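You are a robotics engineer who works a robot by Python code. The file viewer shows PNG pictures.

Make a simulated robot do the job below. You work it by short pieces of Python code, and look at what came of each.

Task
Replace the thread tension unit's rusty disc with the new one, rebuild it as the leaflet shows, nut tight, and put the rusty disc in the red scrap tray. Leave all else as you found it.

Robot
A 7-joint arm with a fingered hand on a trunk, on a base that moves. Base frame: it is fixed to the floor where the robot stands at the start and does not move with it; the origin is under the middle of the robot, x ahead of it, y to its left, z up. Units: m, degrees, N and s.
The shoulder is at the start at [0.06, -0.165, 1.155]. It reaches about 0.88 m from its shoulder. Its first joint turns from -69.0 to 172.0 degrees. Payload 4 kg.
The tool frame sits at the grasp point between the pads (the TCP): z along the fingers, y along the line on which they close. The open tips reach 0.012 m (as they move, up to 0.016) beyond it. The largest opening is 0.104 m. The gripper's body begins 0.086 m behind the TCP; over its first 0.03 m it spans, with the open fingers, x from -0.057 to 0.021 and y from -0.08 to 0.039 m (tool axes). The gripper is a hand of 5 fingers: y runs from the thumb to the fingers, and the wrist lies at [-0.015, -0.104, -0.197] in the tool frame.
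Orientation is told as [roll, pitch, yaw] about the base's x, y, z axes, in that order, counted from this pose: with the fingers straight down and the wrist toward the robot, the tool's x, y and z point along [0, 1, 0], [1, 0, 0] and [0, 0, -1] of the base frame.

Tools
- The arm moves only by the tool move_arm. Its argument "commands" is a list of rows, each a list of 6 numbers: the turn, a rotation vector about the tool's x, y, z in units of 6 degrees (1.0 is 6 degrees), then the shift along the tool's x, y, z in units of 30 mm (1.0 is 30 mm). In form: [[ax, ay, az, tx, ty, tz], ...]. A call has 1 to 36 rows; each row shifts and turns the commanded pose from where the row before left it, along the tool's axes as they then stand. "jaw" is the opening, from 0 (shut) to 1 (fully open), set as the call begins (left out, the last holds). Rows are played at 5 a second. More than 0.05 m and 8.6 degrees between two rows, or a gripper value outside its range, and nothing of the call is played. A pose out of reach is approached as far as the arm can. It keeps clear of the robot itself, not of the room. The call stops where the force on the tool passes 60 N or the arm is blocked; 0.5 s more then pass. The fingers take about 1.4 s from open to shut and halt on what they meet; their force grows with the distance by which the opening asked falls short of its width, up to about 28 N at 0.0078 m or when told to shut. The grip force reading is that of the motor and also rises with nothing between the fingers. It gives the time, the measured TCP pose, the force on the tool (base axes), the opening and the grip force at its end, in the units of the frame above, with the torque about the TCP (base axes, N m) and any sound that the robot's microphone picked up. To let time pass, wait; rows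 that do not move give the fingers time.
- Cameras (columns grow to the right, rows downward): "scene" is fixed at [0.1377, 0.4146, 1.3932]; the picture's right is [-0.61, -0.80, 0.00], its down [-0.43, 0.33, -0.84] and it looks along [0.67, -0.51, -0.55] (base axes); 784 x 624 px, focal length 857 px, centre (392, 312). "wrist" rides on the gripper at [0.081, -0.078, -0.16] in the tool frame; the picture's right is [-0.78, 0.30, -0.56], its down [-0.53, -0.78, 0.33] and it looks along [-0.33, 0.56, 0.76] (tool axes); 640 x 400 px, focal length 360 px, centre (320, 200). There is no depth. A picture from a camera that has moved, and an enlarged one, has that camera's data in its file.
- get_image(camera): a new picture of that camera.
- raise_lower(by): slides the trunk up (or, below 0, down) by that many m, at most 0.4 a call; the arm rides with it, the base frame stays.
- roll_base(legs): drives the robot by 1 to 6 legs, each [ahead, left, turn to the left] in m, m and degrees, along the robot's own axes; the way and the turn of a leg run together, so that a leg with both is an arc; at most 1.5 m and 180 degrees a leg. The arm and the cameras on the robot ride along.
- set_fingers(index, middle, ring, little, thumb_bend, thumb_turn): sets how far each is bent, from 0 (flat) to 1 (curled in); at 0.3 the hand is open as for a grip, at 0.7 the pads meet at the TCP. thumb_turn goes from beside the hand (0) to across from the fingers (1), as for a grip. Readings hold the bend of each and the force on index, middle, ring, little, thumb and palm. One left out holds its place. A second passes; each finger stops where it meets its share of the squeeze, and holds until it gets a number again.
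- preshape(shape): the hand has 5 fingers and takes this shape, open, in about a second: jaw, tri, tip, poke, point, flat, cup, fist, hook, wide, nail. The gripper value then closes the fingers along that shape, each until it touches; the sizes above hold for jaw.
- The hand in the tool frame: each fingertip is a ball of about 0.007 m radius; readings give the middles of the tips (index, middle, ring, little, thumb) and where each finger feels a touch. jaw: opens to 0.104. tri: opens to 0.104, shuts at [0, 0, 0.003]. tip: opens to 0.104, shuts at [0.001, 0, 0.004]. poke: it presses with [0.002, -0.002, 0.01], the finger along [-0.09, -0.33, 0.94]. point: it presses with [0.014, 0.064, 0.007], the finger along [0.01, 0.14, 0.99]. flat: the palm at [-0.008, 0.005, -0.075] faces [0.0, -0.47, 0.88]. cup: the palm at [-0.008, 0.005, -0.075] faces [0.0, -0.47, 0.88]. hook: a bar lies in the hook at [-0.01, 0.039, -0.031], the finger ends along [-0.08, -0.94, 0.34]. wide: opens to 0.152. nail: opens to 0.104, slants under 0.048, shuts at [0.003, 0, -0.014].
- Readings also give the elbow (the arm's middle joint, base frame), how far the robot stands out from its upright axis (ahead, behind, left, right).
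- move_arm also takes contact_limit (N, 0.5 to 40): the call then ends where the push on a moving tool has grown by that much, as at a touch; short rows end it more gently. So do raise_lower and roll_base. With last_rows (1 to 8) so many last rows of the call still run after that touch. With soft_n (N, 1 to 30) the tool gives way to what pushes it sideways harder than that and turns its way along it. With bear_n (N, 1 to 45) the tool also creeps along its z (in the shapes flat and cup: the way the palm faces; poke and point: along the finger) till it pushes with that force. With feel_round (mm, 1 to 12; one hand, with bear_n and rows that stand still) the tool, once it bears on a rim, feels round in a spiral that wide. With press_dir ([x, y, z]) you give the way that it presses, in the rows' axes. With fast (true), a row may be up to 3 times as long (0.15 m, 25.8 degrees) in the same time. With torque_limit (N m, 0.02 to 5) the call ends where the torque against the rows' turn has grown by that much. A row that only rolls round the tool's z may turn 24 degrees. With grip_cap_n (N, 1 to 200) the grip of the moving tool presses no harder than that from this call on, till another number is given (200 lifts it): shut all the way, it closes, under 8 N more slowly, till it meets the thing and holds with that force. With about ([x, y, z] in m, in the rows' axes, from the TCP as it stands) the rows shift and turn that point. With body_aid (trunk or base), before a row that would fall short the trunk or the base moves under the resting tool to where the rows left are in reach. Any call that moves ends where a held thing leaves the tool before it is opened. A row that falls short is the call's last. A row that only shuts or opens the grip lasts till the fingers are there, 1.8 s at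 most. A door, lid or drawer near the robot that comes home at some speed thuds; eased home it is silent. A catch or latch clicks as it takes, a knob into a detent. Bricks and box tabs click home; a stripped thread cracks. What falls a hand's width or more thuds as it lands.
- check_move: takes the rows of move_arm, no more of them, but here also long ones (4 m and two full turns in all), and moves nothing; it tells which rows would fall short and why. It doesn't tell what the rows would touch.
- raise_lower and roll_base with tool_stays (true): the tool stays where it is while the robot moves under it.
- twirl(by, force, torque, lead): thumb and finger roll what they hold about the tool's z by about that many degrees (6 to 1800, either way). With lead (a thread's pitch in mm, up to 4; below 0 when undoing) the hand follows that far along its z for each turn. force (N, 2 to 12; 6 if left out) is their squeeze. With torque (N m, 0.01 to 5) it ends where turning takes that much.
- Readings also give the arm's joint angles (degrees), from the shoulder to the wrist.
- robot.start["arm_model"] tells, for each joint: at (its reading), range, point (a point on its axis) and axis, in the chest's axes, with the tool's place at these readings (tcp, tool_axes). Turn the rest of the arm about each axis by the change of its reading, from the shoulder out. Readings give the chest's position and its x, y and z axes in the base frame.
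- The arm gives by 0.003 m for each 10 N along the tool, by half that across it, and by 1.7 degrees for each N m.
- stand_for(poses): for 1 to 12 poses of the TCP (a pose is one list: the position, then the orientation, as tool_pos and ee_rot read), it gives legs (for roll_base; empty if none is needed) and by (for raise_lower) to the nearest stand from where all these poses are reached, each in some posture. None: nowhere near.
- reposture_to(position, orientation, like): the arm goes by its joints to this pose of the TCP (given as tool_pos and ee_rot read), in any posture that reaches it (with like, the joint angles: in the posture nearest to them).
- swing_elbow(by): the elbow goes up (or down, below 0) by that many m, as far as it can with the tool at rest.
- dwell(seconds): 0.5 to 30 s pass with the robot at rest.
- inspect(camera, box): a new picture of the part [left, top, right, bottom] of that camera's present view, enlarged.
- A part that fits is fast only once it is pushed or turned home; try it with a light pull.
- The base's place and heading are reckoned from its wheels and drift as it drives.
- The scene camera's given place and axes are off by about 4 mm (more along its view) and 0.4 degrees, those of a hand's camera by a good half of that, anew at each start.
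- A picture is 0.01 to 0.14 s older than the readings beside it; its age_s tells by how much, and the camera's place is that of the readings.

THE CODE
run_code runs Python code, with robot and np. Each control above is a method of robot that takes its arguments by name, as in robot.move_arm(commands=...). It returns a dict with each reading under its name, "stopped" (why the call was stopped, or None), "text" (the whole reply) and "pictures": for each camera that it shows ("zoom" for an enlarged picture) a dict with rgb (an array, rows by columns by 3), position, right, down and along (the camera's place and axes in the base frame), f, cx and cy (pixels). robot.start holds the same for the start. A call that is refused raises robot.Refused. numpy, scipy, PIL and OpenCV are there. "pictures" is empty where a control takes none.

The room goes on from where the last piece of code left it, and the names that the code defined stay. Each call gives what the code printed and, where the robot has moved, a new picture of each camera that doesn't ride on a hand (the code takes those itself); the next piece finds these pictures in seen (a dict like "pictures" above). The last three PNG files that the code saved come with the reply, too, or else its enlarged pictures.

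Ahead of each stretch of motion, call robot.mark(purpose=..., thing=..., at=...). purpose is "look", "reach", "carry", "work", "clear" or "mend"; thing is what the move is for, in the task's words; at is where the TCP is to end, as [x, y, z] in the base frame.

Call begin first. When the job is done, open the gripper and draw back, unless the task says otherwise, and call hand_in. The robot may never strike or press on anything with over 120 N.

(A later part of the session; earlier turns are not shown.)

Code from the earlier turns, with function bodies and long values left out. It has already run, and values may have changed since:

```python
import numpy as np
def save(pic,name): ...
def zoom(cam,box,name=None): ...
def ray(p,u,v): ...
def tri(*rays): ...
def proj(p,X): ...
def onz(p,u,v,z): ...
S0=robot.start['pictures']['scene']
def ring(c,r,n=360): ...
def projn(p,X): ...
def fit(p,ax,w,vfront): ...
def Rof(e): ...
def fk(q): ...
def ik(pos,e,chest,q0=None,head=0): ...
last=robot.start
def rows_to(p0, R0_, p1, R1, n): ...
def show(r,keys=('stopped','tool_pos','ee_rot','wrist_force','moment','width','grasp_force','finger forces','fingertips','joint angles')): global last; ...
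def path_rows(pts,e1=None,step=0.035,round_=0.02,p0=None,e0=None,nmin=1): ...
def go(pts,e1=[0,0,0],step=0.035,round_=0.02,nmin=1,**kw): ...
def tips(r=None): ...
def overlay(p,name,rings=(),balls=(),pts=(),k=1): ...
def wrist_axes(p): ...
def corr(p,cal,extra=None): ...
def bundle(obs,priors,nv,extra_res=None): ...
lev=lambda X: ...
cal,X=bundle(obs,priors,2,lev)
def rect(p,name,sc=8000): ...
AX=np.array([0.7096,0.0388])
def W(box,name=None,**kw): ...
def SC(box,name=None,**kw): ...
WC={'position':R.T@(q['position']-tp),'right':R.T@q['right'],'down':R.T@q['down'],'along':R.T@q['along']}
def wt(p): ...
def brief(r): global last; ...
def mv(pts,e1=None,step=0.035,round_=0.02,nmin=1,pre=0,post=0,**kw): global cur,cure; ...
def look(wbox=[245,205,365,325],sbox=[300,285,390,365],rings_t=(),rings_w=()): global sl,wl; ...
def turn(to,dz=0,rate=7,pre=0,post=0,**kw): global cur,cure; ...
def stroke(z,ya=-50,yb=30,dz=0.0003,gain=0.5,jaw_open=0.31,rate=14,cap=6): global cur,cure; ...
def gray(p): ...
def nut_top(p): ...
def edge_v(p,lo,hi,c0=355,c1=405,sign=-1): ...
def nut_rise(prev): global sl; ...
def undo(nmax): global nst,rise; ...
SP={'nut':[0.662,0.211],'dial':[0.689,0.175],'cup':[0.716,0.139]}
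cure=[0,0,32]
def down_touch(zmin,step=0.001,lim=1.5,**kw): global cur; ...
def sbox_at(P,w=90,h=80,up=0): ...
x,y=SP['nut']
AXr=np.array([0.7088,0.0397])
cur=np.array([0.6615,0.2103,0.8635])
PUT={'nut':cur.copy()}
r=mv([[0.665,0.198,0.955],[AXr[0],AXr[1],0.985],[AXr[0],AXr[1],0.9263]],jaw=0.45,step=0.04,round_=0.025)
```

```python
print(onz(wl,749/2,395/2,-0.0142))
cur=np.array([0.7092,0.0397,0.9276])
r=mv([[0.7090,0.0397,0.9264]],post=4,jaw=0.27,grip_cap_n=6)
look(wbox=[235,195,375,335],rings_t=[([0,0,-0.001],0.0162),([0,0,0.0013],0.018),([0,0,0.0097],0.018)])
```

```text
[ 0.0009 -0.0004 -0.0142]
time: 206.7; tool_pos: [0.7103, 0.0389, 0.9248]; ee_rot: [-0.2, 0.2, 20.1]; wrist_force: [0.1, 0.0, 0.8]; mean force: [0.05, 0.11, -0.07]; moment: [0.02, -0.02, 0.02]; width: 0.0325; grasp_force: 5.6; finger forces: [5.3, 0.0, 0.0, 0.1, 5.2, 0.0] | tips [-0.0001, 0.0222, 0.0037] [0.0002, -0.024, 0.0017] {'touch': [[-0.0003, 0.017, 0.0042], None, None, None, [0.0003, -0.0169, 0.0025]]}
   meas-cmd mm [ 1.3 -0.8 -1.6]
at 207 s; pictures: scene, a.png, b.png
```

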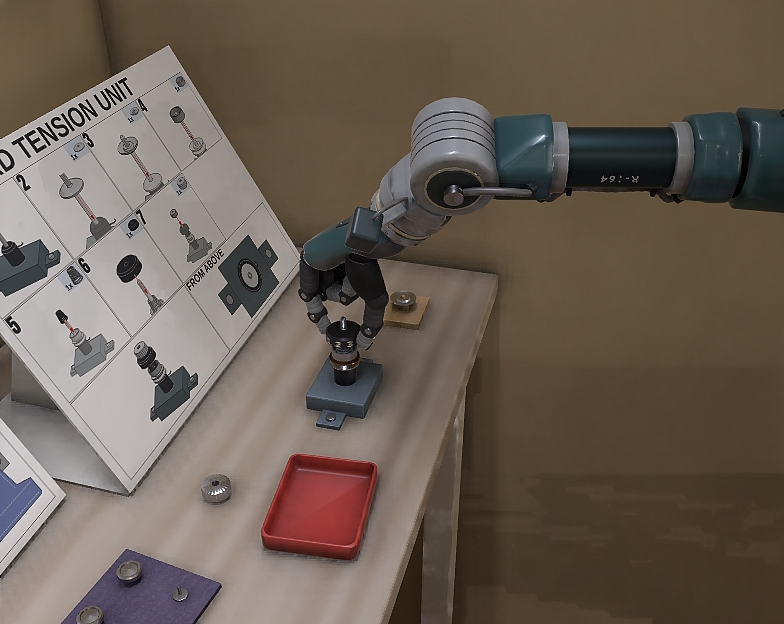

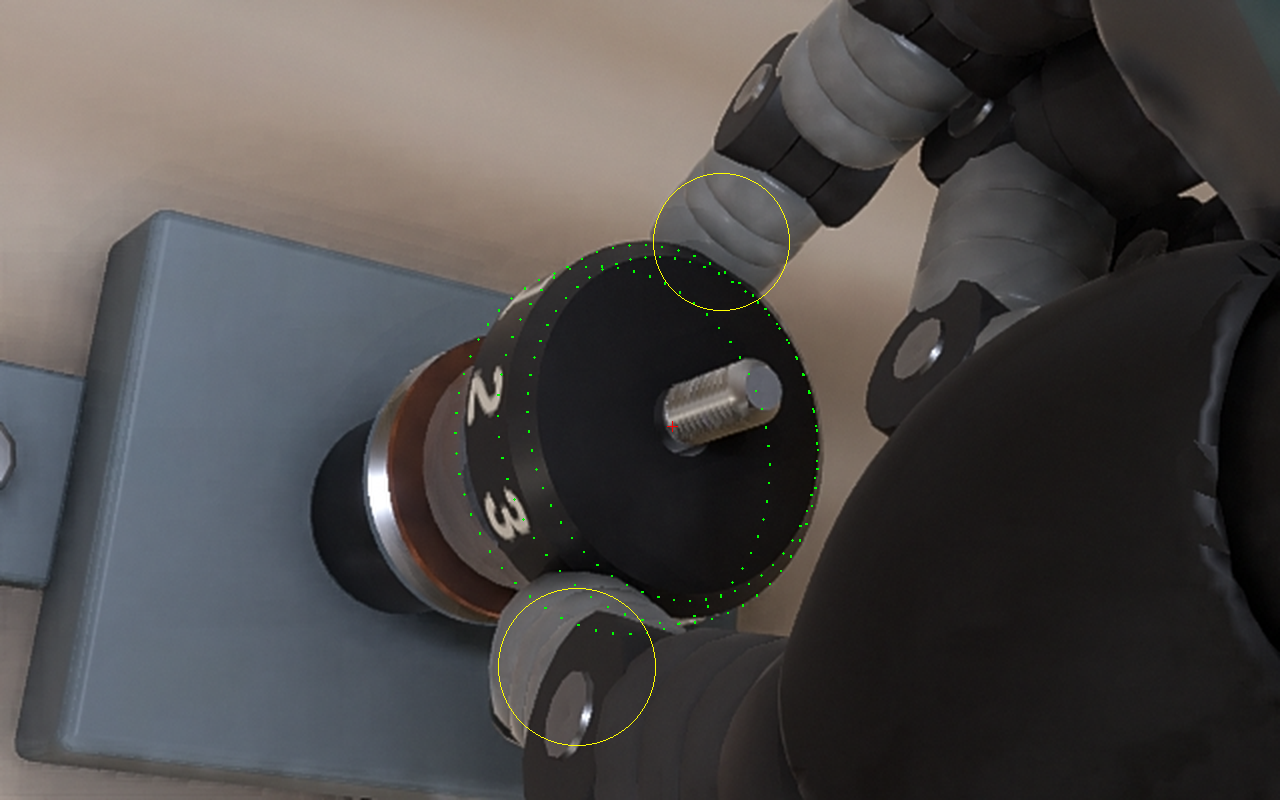

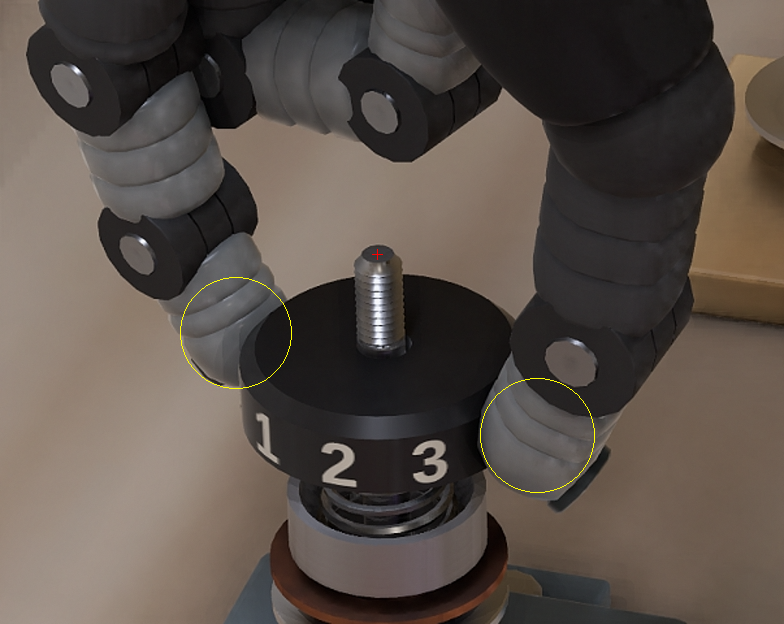

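```python
x,y=SP['dial']
robot.mark(purpose='carry',thing='dial',at=[x,y,0.861])
r=mv([[0.7090,0.0397,0.9610]],step=0.007,contact_limit=4)
assert r['stopped'] is None
look(wbox=[235,195,375,335])
```

```text
time: 208.6; tool_pos: [0.7102, 0.04, 0.9607]; ee_rot: [-0.2, 0.2, 20.1]; wrist_force: [1.3, 0.3, 0.7]; moment: [0.0, 0.02, 0.01]; width: 0.0325; grasp_force: 5.9; finger forces: [5.3, 0.0, 0.0, 0.0, 5.4, 0.0] | tips [-0.0001, 0.0222, 0.0037] [0.0002, -0.024, 0.0017] {'touch': [[0.0, 0.0178, 0.0052], None, None, None, [0.0004, -0.0171, 0.002]]}
   meas-cmd mm [ 1.2  0.3 -0.3]
at 209 s; pictures: scene, a.png, b.png
```

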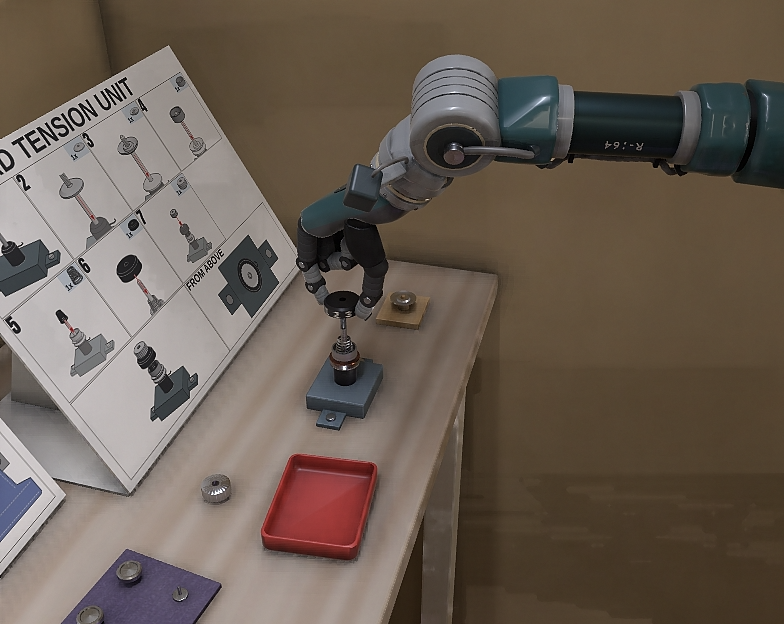

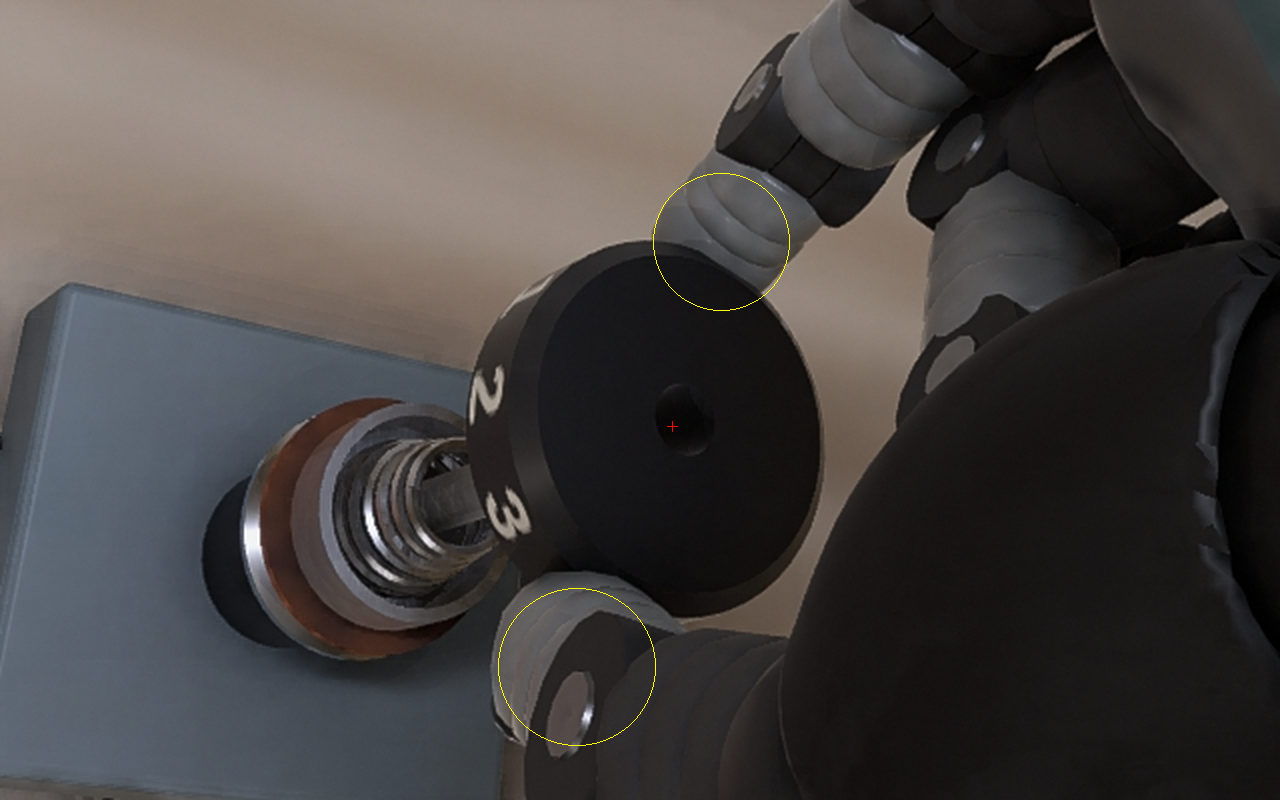

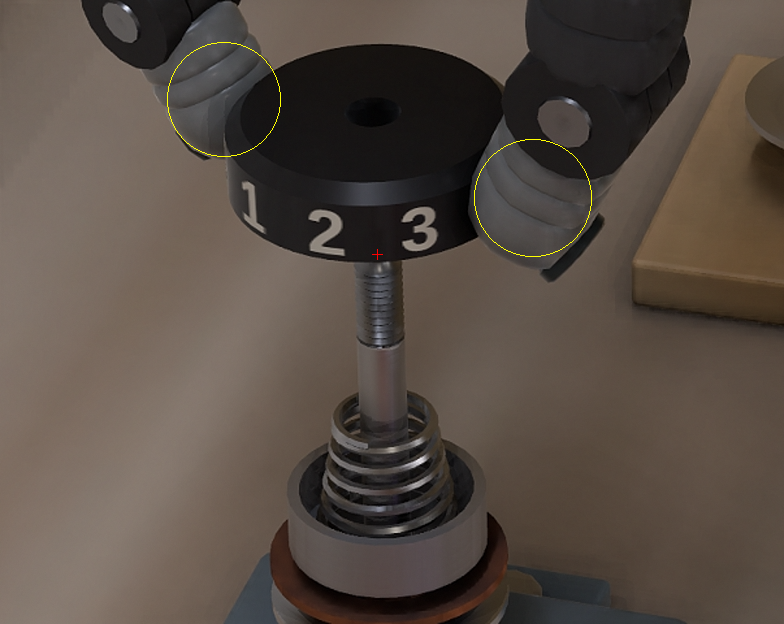

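```python
x,y=SP['dial']
r=mv([[0.703,0.07,0.968],[x,y,0.935],[x,y,0.8665]],[0,0,20],step=0.04,round_=0.04)
r=down_touch(0.856,step=0.001,lim=2.0)
look(wbox=[235,195,375,335],sbox=sbox_at(cur))
```

```text
time: 210.6; tool_pos: [0.6882, 0.1758, 0.8654]; ee_rot: [-0.2, 0.2, 20.1]; wrist_force: [0.7, 0.4, 0.0]; moment: [-0.01, 0.01, 0.02]; width: 0.0325; grasp_force: 5.7; finger forces: [5.2, 0.1, 0.1, 0.0, 5.2, 0.0] | tips [-0.0001, 0.0222, 0.0037] [0.0002, -0.024, 0.0017] {'touch': [[-0.0009, 0.0177, 0.0037], None, None, None, [0.0002, -0.0171, 0.0028]]}
   meas-cmd mm [-0.8  0.8 -1.1]
stopped: stopped in row 6: the force on the tool changed by as much as was asked; the commanded pose now lies on the row's line, as far along as the tool got; time: 212.4; tool_pos: [0.6889, 0.1743, 0.8627]; ee_rot: [-0.2, 0.1, 20.1]; wrist_force: [1.2, 0.4, 1.9]; moment: [0.0, -0.05, -0.01]; width: 0.0327; grasp_force: 6.4; finger forces: [7.3, 0.0, 0.0, 0.0, 5.3, 0.0] | tips [-0.0001, 0.0222, 0.0037] [0.0002, -0.024, 0.0017] {'touch': [[0.0007, 0.0189, 0.0065], None, None, None, [-0.0003, -0.017, 0.0015]], 'stopped in row 6': "the force on the tool changed by as much as was asked; the commanded pose now lies on the row's line, as far along as the tool got"}
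at 212 s; pictures: scene, a.png, b.png
```

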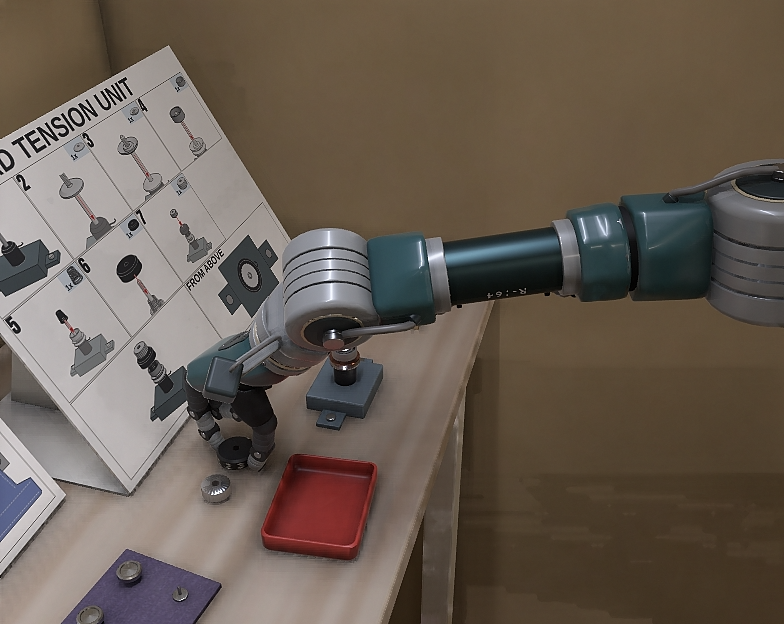

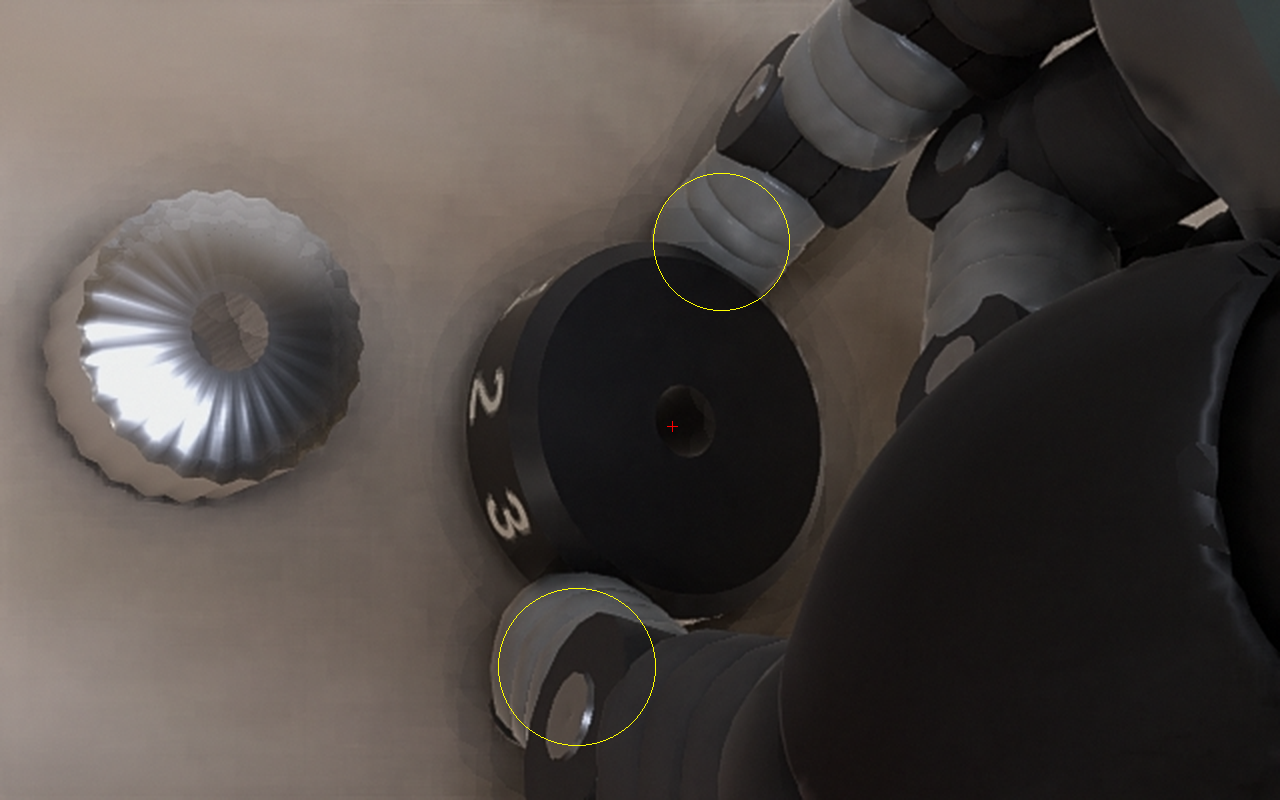

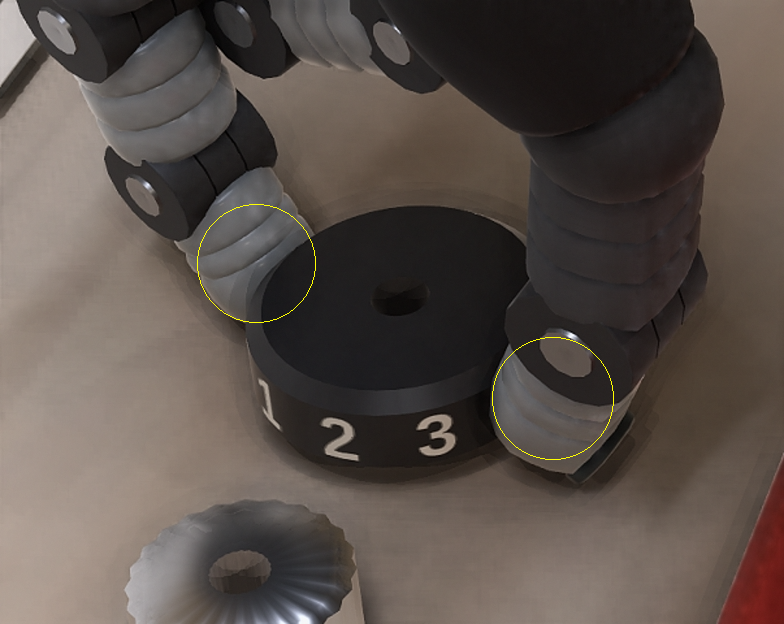

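```python
sfit=SC([300,320,390,400])
PUT['dial']=np.array([0.6887,0.1750,0.8618]); cur=PUT['dial'].copy(); cure=[0,0,20]
def tcp_for(P,e): return np.array(P,float)-Rof(e)@np.array([0,0,0.0035])
E=[12,0,20]
tc=tcp_for([AXr[0],AXr[1],0.9045],E); print(tc)
robot.mark(purpose='clear',thing='dial',at=[0.6887,0.175,0.885])
r=mv([[0.6887,0.175,0.885]],pre=2,jaw=0.44,step=0.02)
robot.mark(purpose='reach',thing='spring cup',at=[float(v) for v in tc])
r=mv([[0.690,0.165,0.955],[tc[0],tc[1],0.985],[tc[0],tc[1],0.925]],E,jaw=0.37,step=0.04,round_=0.025)
def w2t(P): return Rof(cure).T@(np.array(P)-cur)
def wring(P,r_): return (P,r_)
def look2(rings=(),wbox=[225,190,375,340],sbox=[300,305,390,395]):
    """rings: (centre in reading frame, radius)"""
    global wl,sl
    ft=np.array(last['fingertips']); R=Rof(cure)
    z=zoom('wrist',wbox); wl=dict(z); wl['position']=cur+R@WC['position']
    for k in ('right','down','along'): wl[k]=R@WC[k]
    T=cur+ft@R.T
    overlay(wl,'a.png',balls=[T[0],T[4]],pts=[[AXr[0],AXr[1],0.9418]],k=2,rings=rings)
    sl=SC(sbox); sl['position']=sl['position']+np.r_[AXr-AX,0]
    overlay(sl,'b.png',balls=[T[0],T[4]],pts=[[AXr[0],AXr[1],0.9418]],rings=rings)
A3=lambda z:[AXr[0],AXr[1],z]
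look2(rings=[(A3(0.9065),0.01245),(A3(0.8965),0.015)])
```

```text
[0.709  0.039  0.9079]
time: 214.4; tool_pos: [0.6873, 0.1767, 0.8833]; ee_rot: [-0.2, 0.1, 20.0]; wrist_force: [-0.4, -0.2, -0.2]; moment: [0.04, -0.04, -0.01]; width: 0.0459; grasp_force: 0.1; finger forces: [0.0, 0.0, 0.0, 0.1, 0.1, 0.1] | tips [-0.0002, 0.0298, 0.0039] [0.0001, -0.0299, 0.0025] {}
   meas-cmd mm [-1.4  1.7 -1.7]
time: 217.2; tool_pos: [0.7072, 0.0398, 0.9235]; ee_rot: [11.6, 0.1, 20.0]; wrist_force: [-0.3, 0.6, 0.7]; moment: [0.02, 0.03, 0.0]; width: 0.0401; grasp_force: 0.0; finger forces: [0.0, 0.0, 0.1, 0.0, 0.0, 0.0] | tips [-0.0001, 0.0259, 0.0034] [0.0, -0.0265, 0.0033] {}
   meas-cmd mm [-1.8  0.8 -1.5]
at 217 s; pictures: scene, a.png, b.png
```

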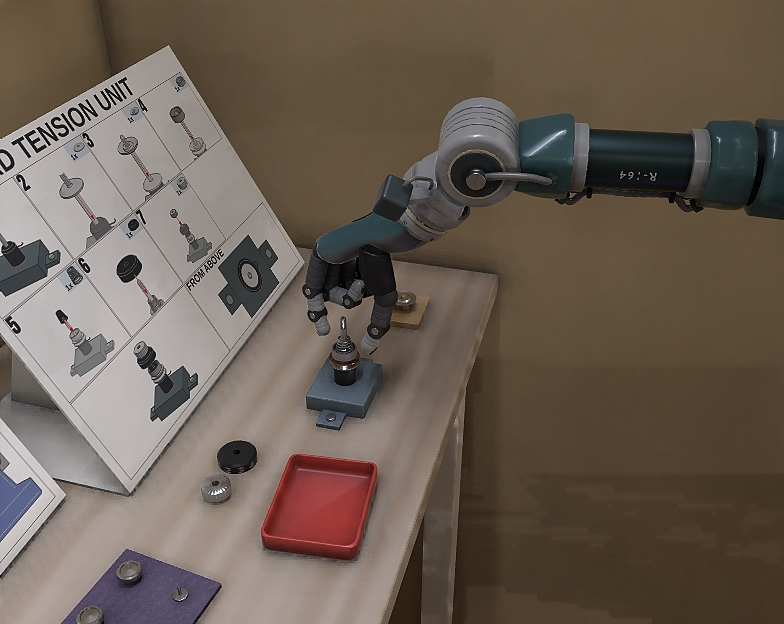

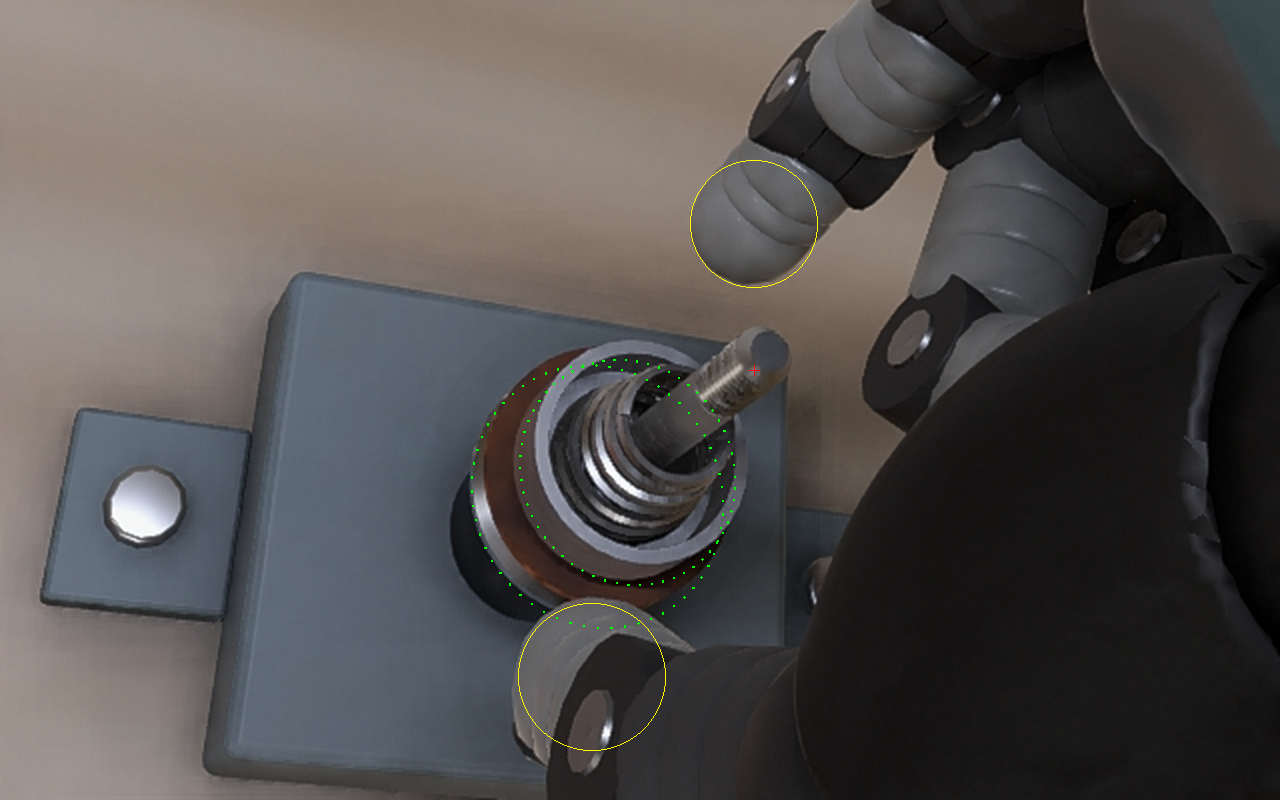

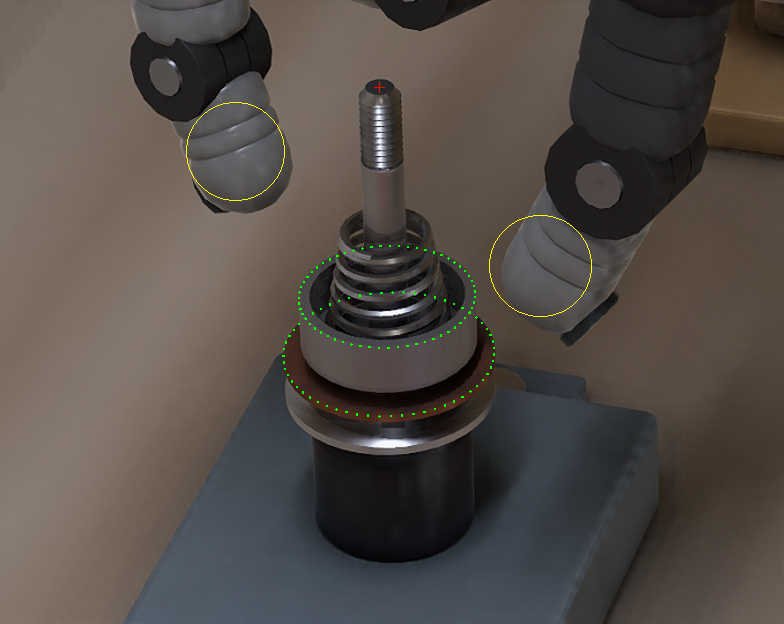

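```python
def fix_from(u,v,P,dz):
    """wrist pixel (in the x2 picture) of known point P, and the hand's height error -> true TCP"""
    global cur
    q=dict(wl); q['position']=wl['position']+[0,0,dz]
    d=np.array(P)-onz(q,u/2,v/2,P[2]); d[2]=dz; print('hand error mm',(d*1000).round(1)); cur=cur+d
fix_from(769,351,A3(0.9418),-0.0016)
r=mv([[tc[0],tc[1],0.917],tc],E,step=0.008,contact_limit=4)
look2(rings=[(A3(0.9065),0.01245),(A3(0.8965),0.015)])
```

```text
hand error mm [-1.7 -0.4 -1.6]
time: 218.3; tool_pos: [0.7091, 0.0399, 0.9099]; ee_rot: [11.6, 0.1, 20.0]; wrist_force: [0.4, -1.0, -0.2]; moment: [0.03, 0.01, 0.0]; width: 0.0401; grasp_force: 0.1; finger forces: [0.0, 0.1, 0.0, 0.1, 0.0, 0.1] | tips [-0.0001, 0.0259, 0.0034] [0.0, -0.0265, 0.0033] {}
   meas-cmd mm [0.1 0.9 2. ]
at 218 s; pictures: scene, a.png, b.png
```

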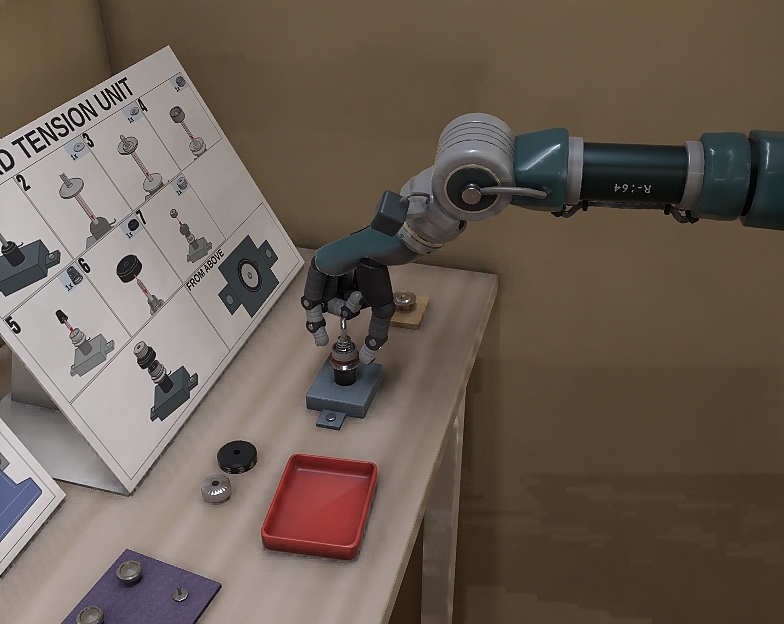

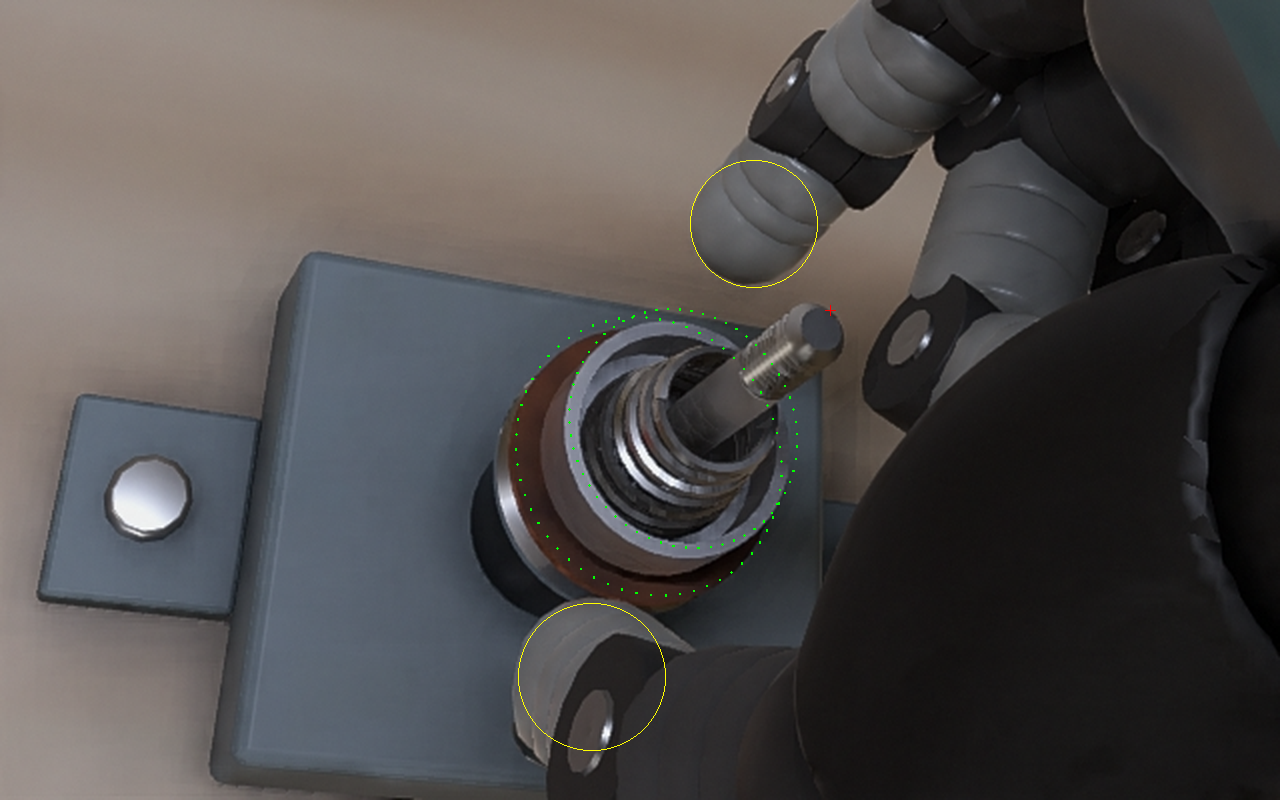

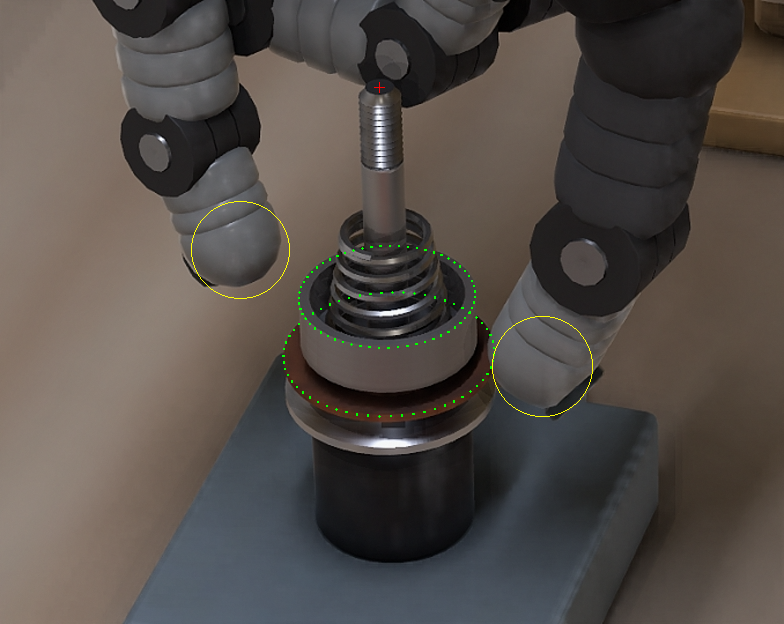

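```python
fix_from(821,326,A3(0.9418),0.0014)
r=mv([tc-[0,0,0.0003]],E,post=4,jaw=0.17,grip_cap_n=6)
look2(rings=[(A3(0.9065),0.01245),(A3(0.8965),0.015)])
```

```text
hand error mm [1.  0.4 1.4]
time: 219.8; tool_pos: [0.7087, 0.0388, 0.9086]; ee_rot: [11.6, 0.0, 20.0]; wrist_force: [0.7, -0.3, -0.3]; mean force: [0.14, -0.01, 0.21]; moment: [-0.03, -0.02, -0.02]; width: 0.024; grasp_force: 6.5; finger forces: [4.8, 0.0, 0.0, 0.1, 4.2, 0.0] | tips [0.0015, 0.0172, 0.0042] [-0.0006, -0.018, 0.0016] {'touch': [[0.0007, 0.0131, 0.0035], None, None, None, [0.002, -0.0123, 0.0024]]}
   meas-cmd mm [-0.3 -0.2  1. ]
at 220 s; pictures: scene, a.png, b.png
```

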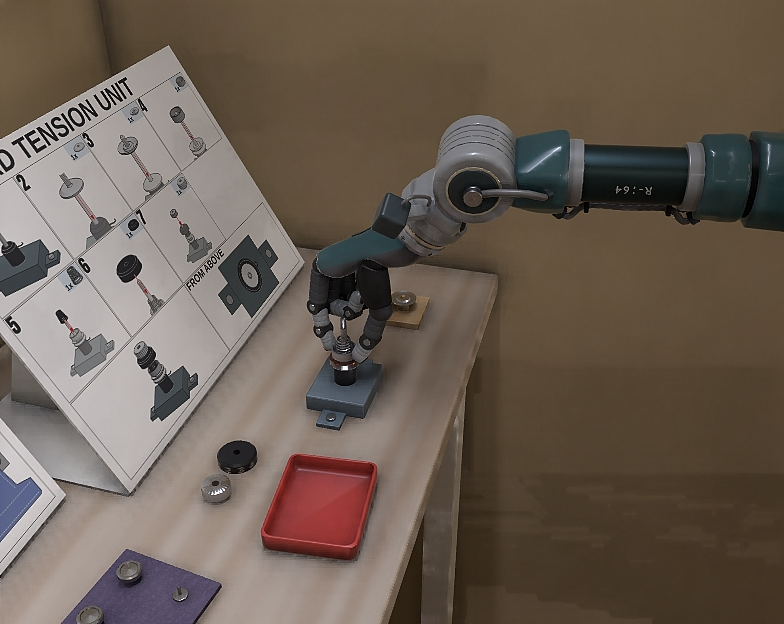

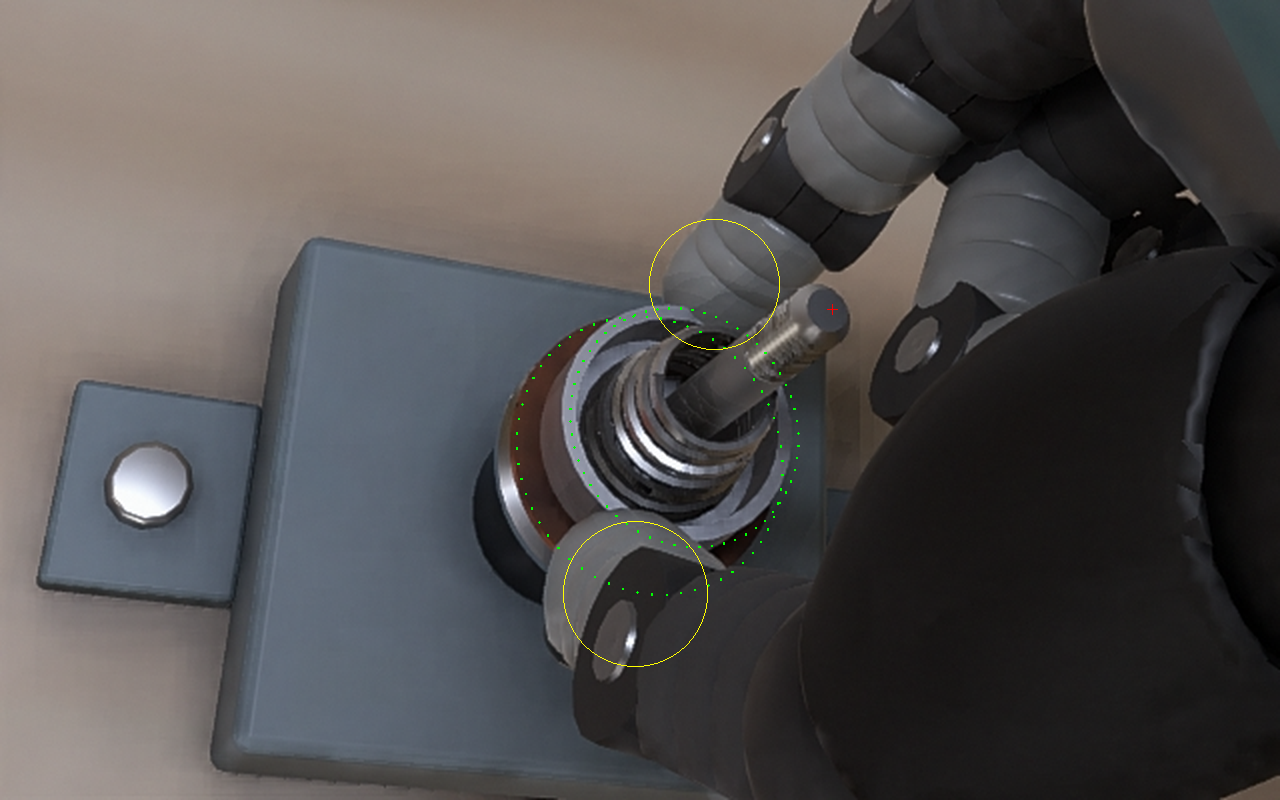

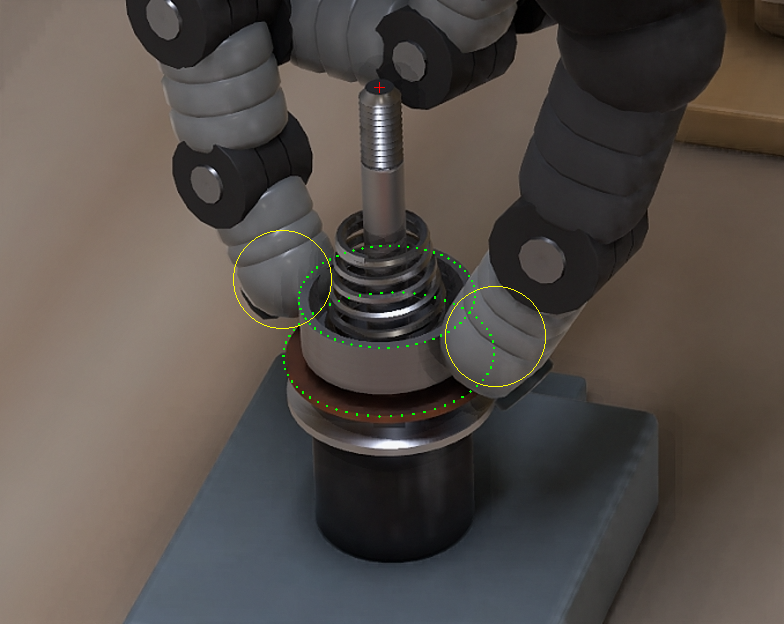

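```python
x,y=SP['cup']
robot.mark(purpose='carry',thing='spring cup',at=[x,y,0.861])
r=mv([[tc[0],tc[1]+0.0002,0.9610]],E,step=0.007,contact_limit=4)
look2(rings=[(A3(0.8962),0.015)],sbox=[295,270,395,390])
```

```text
time: 222.7; tool_pos: [0.709, 0.0381, 0.9624]; ee_rot: [11.6, 0.0, 20.0]; wrist_force: [-0.1, 0.2, 0.5]; moment: [0.01, -0.02, 0.03]; width: 0.0239; grasp_force: 6.1; finger forces: [4.7, 0.0, 0.0, 0.0, 4.6, 0.0] | tips [0.0015, 0.0172, 0.0042] [-0.0006, -0.018, 0.0016] {'touch': [[-0.0009, 0.0137, 0.0025], None, None, None, [0.0028, -0.0118, 0.0031]]}
   meas-cmd mm [-0.  -1.1  1.4]
at 223 s; pictures: scene, a.png, b.png
```

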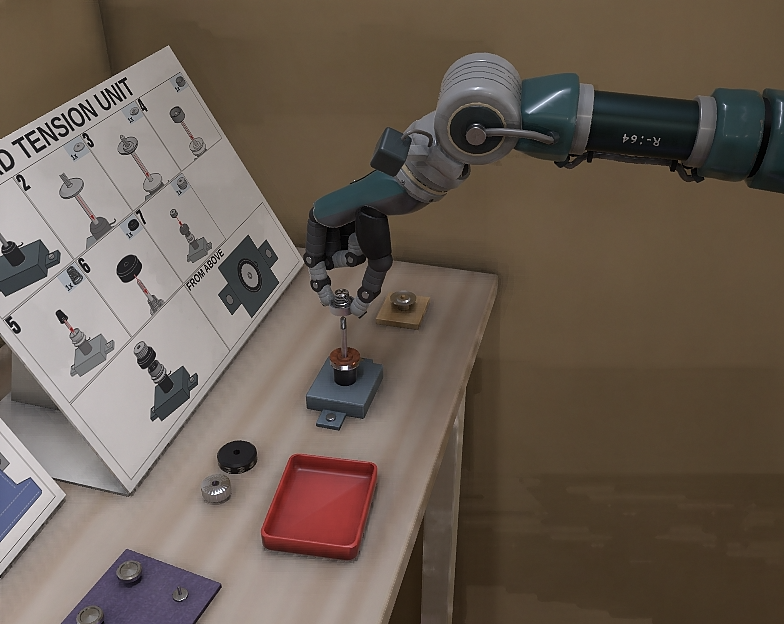

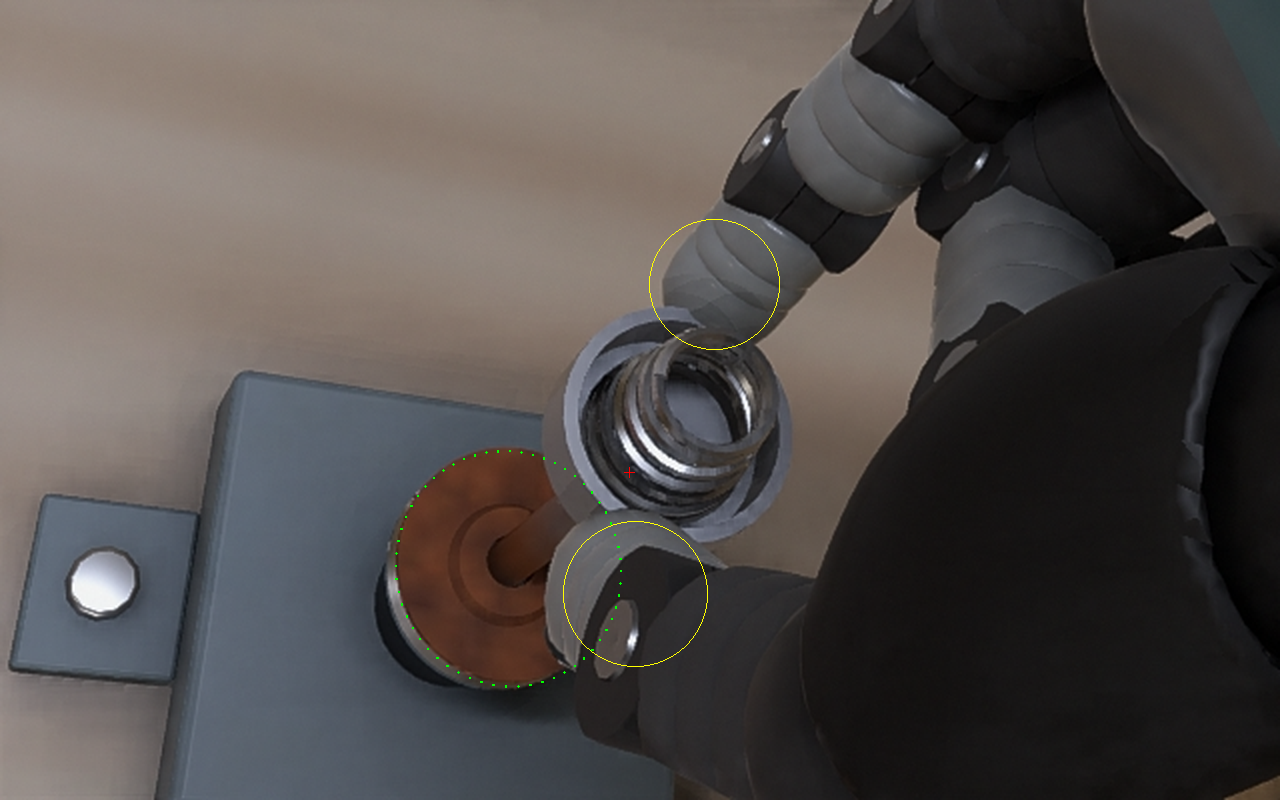

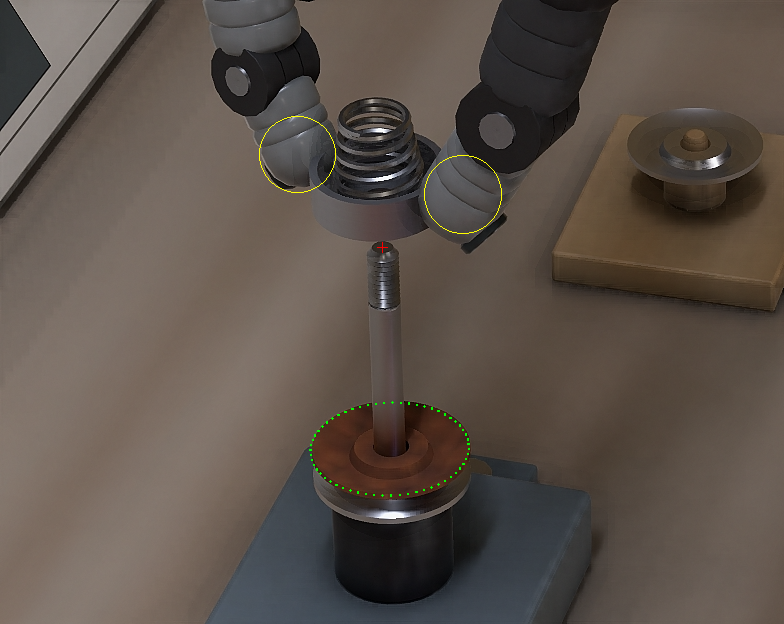

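```python
REF={'cup':(wl,sl,cur.copy())}
SP['cup']=[0.721,0.146]; x,y=SP['cup']
robot.mark(purpose='carry',thing='spring cup',at=[x,y,0.861])
r=mv([[0.712,0.07,0.968],[x,y,0.95],[x,y,0.866]],E,step=0.03,round_=0.035)
r=down_touch(0.856,step=0.001,lim=2.0)
look2(sbox=sbox_at(cur))
```

```text
time: 224.9; tool_pos: [0.7204, 0.1459, 0.8663]; ee_rot: [11.9, 0.0, 20.1]; wrist_force: [0.6, 0.1, -0.3]; moment: [-0.01, -0.04, -0.03]; width: 0.0239; grasp_force: 6.5; finger forces: [4.5, 0.0, 0.1, 0.1, 4.5, 0.0] | tips [0.0015, 0.0172, 0.0042] [-0.0006, -0.018, 0.0016] {'touch': [[-0.0006, 0.012, 0.0028], None, None, None, [0.002, -0.0126, 0.0027]]}
   meas-cmd mm [-0.6 -0.1  0.3]
stopped: stopped in row 8: the force on the tool changed by as much as was asked; the commanded pose now lies on the row's line, as far along as the tool got; time: 226.9; tool_pos: [0.7207, 0.1467, 0.8615]; ee_rot: [11.9, 0.0, 20.1]; wrist_force: [-0.1, 0.0, -0.2]; moment: [0.02, 0.01, 0.02]; width: 0.024; grasp_force: 6.3; finger forces: [4.6, 0.0, 0.1, 0.1, 4.6, 0.1] | tips [0.0015, 0.0172, 0.0042] [-0.0006, -0.018, 0.0016] {'touch': [[0.0001, 0.0123, 0.0031], None, None, None, [0.0009, -0.0122, 0.003]], 'stopped in row 8': "the force on the tool changed by as much as was asked; the commanded pose now lies on the row's line, as far along as the tool got"}
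at 227 s; pictures: scene, a.png, b.png
```

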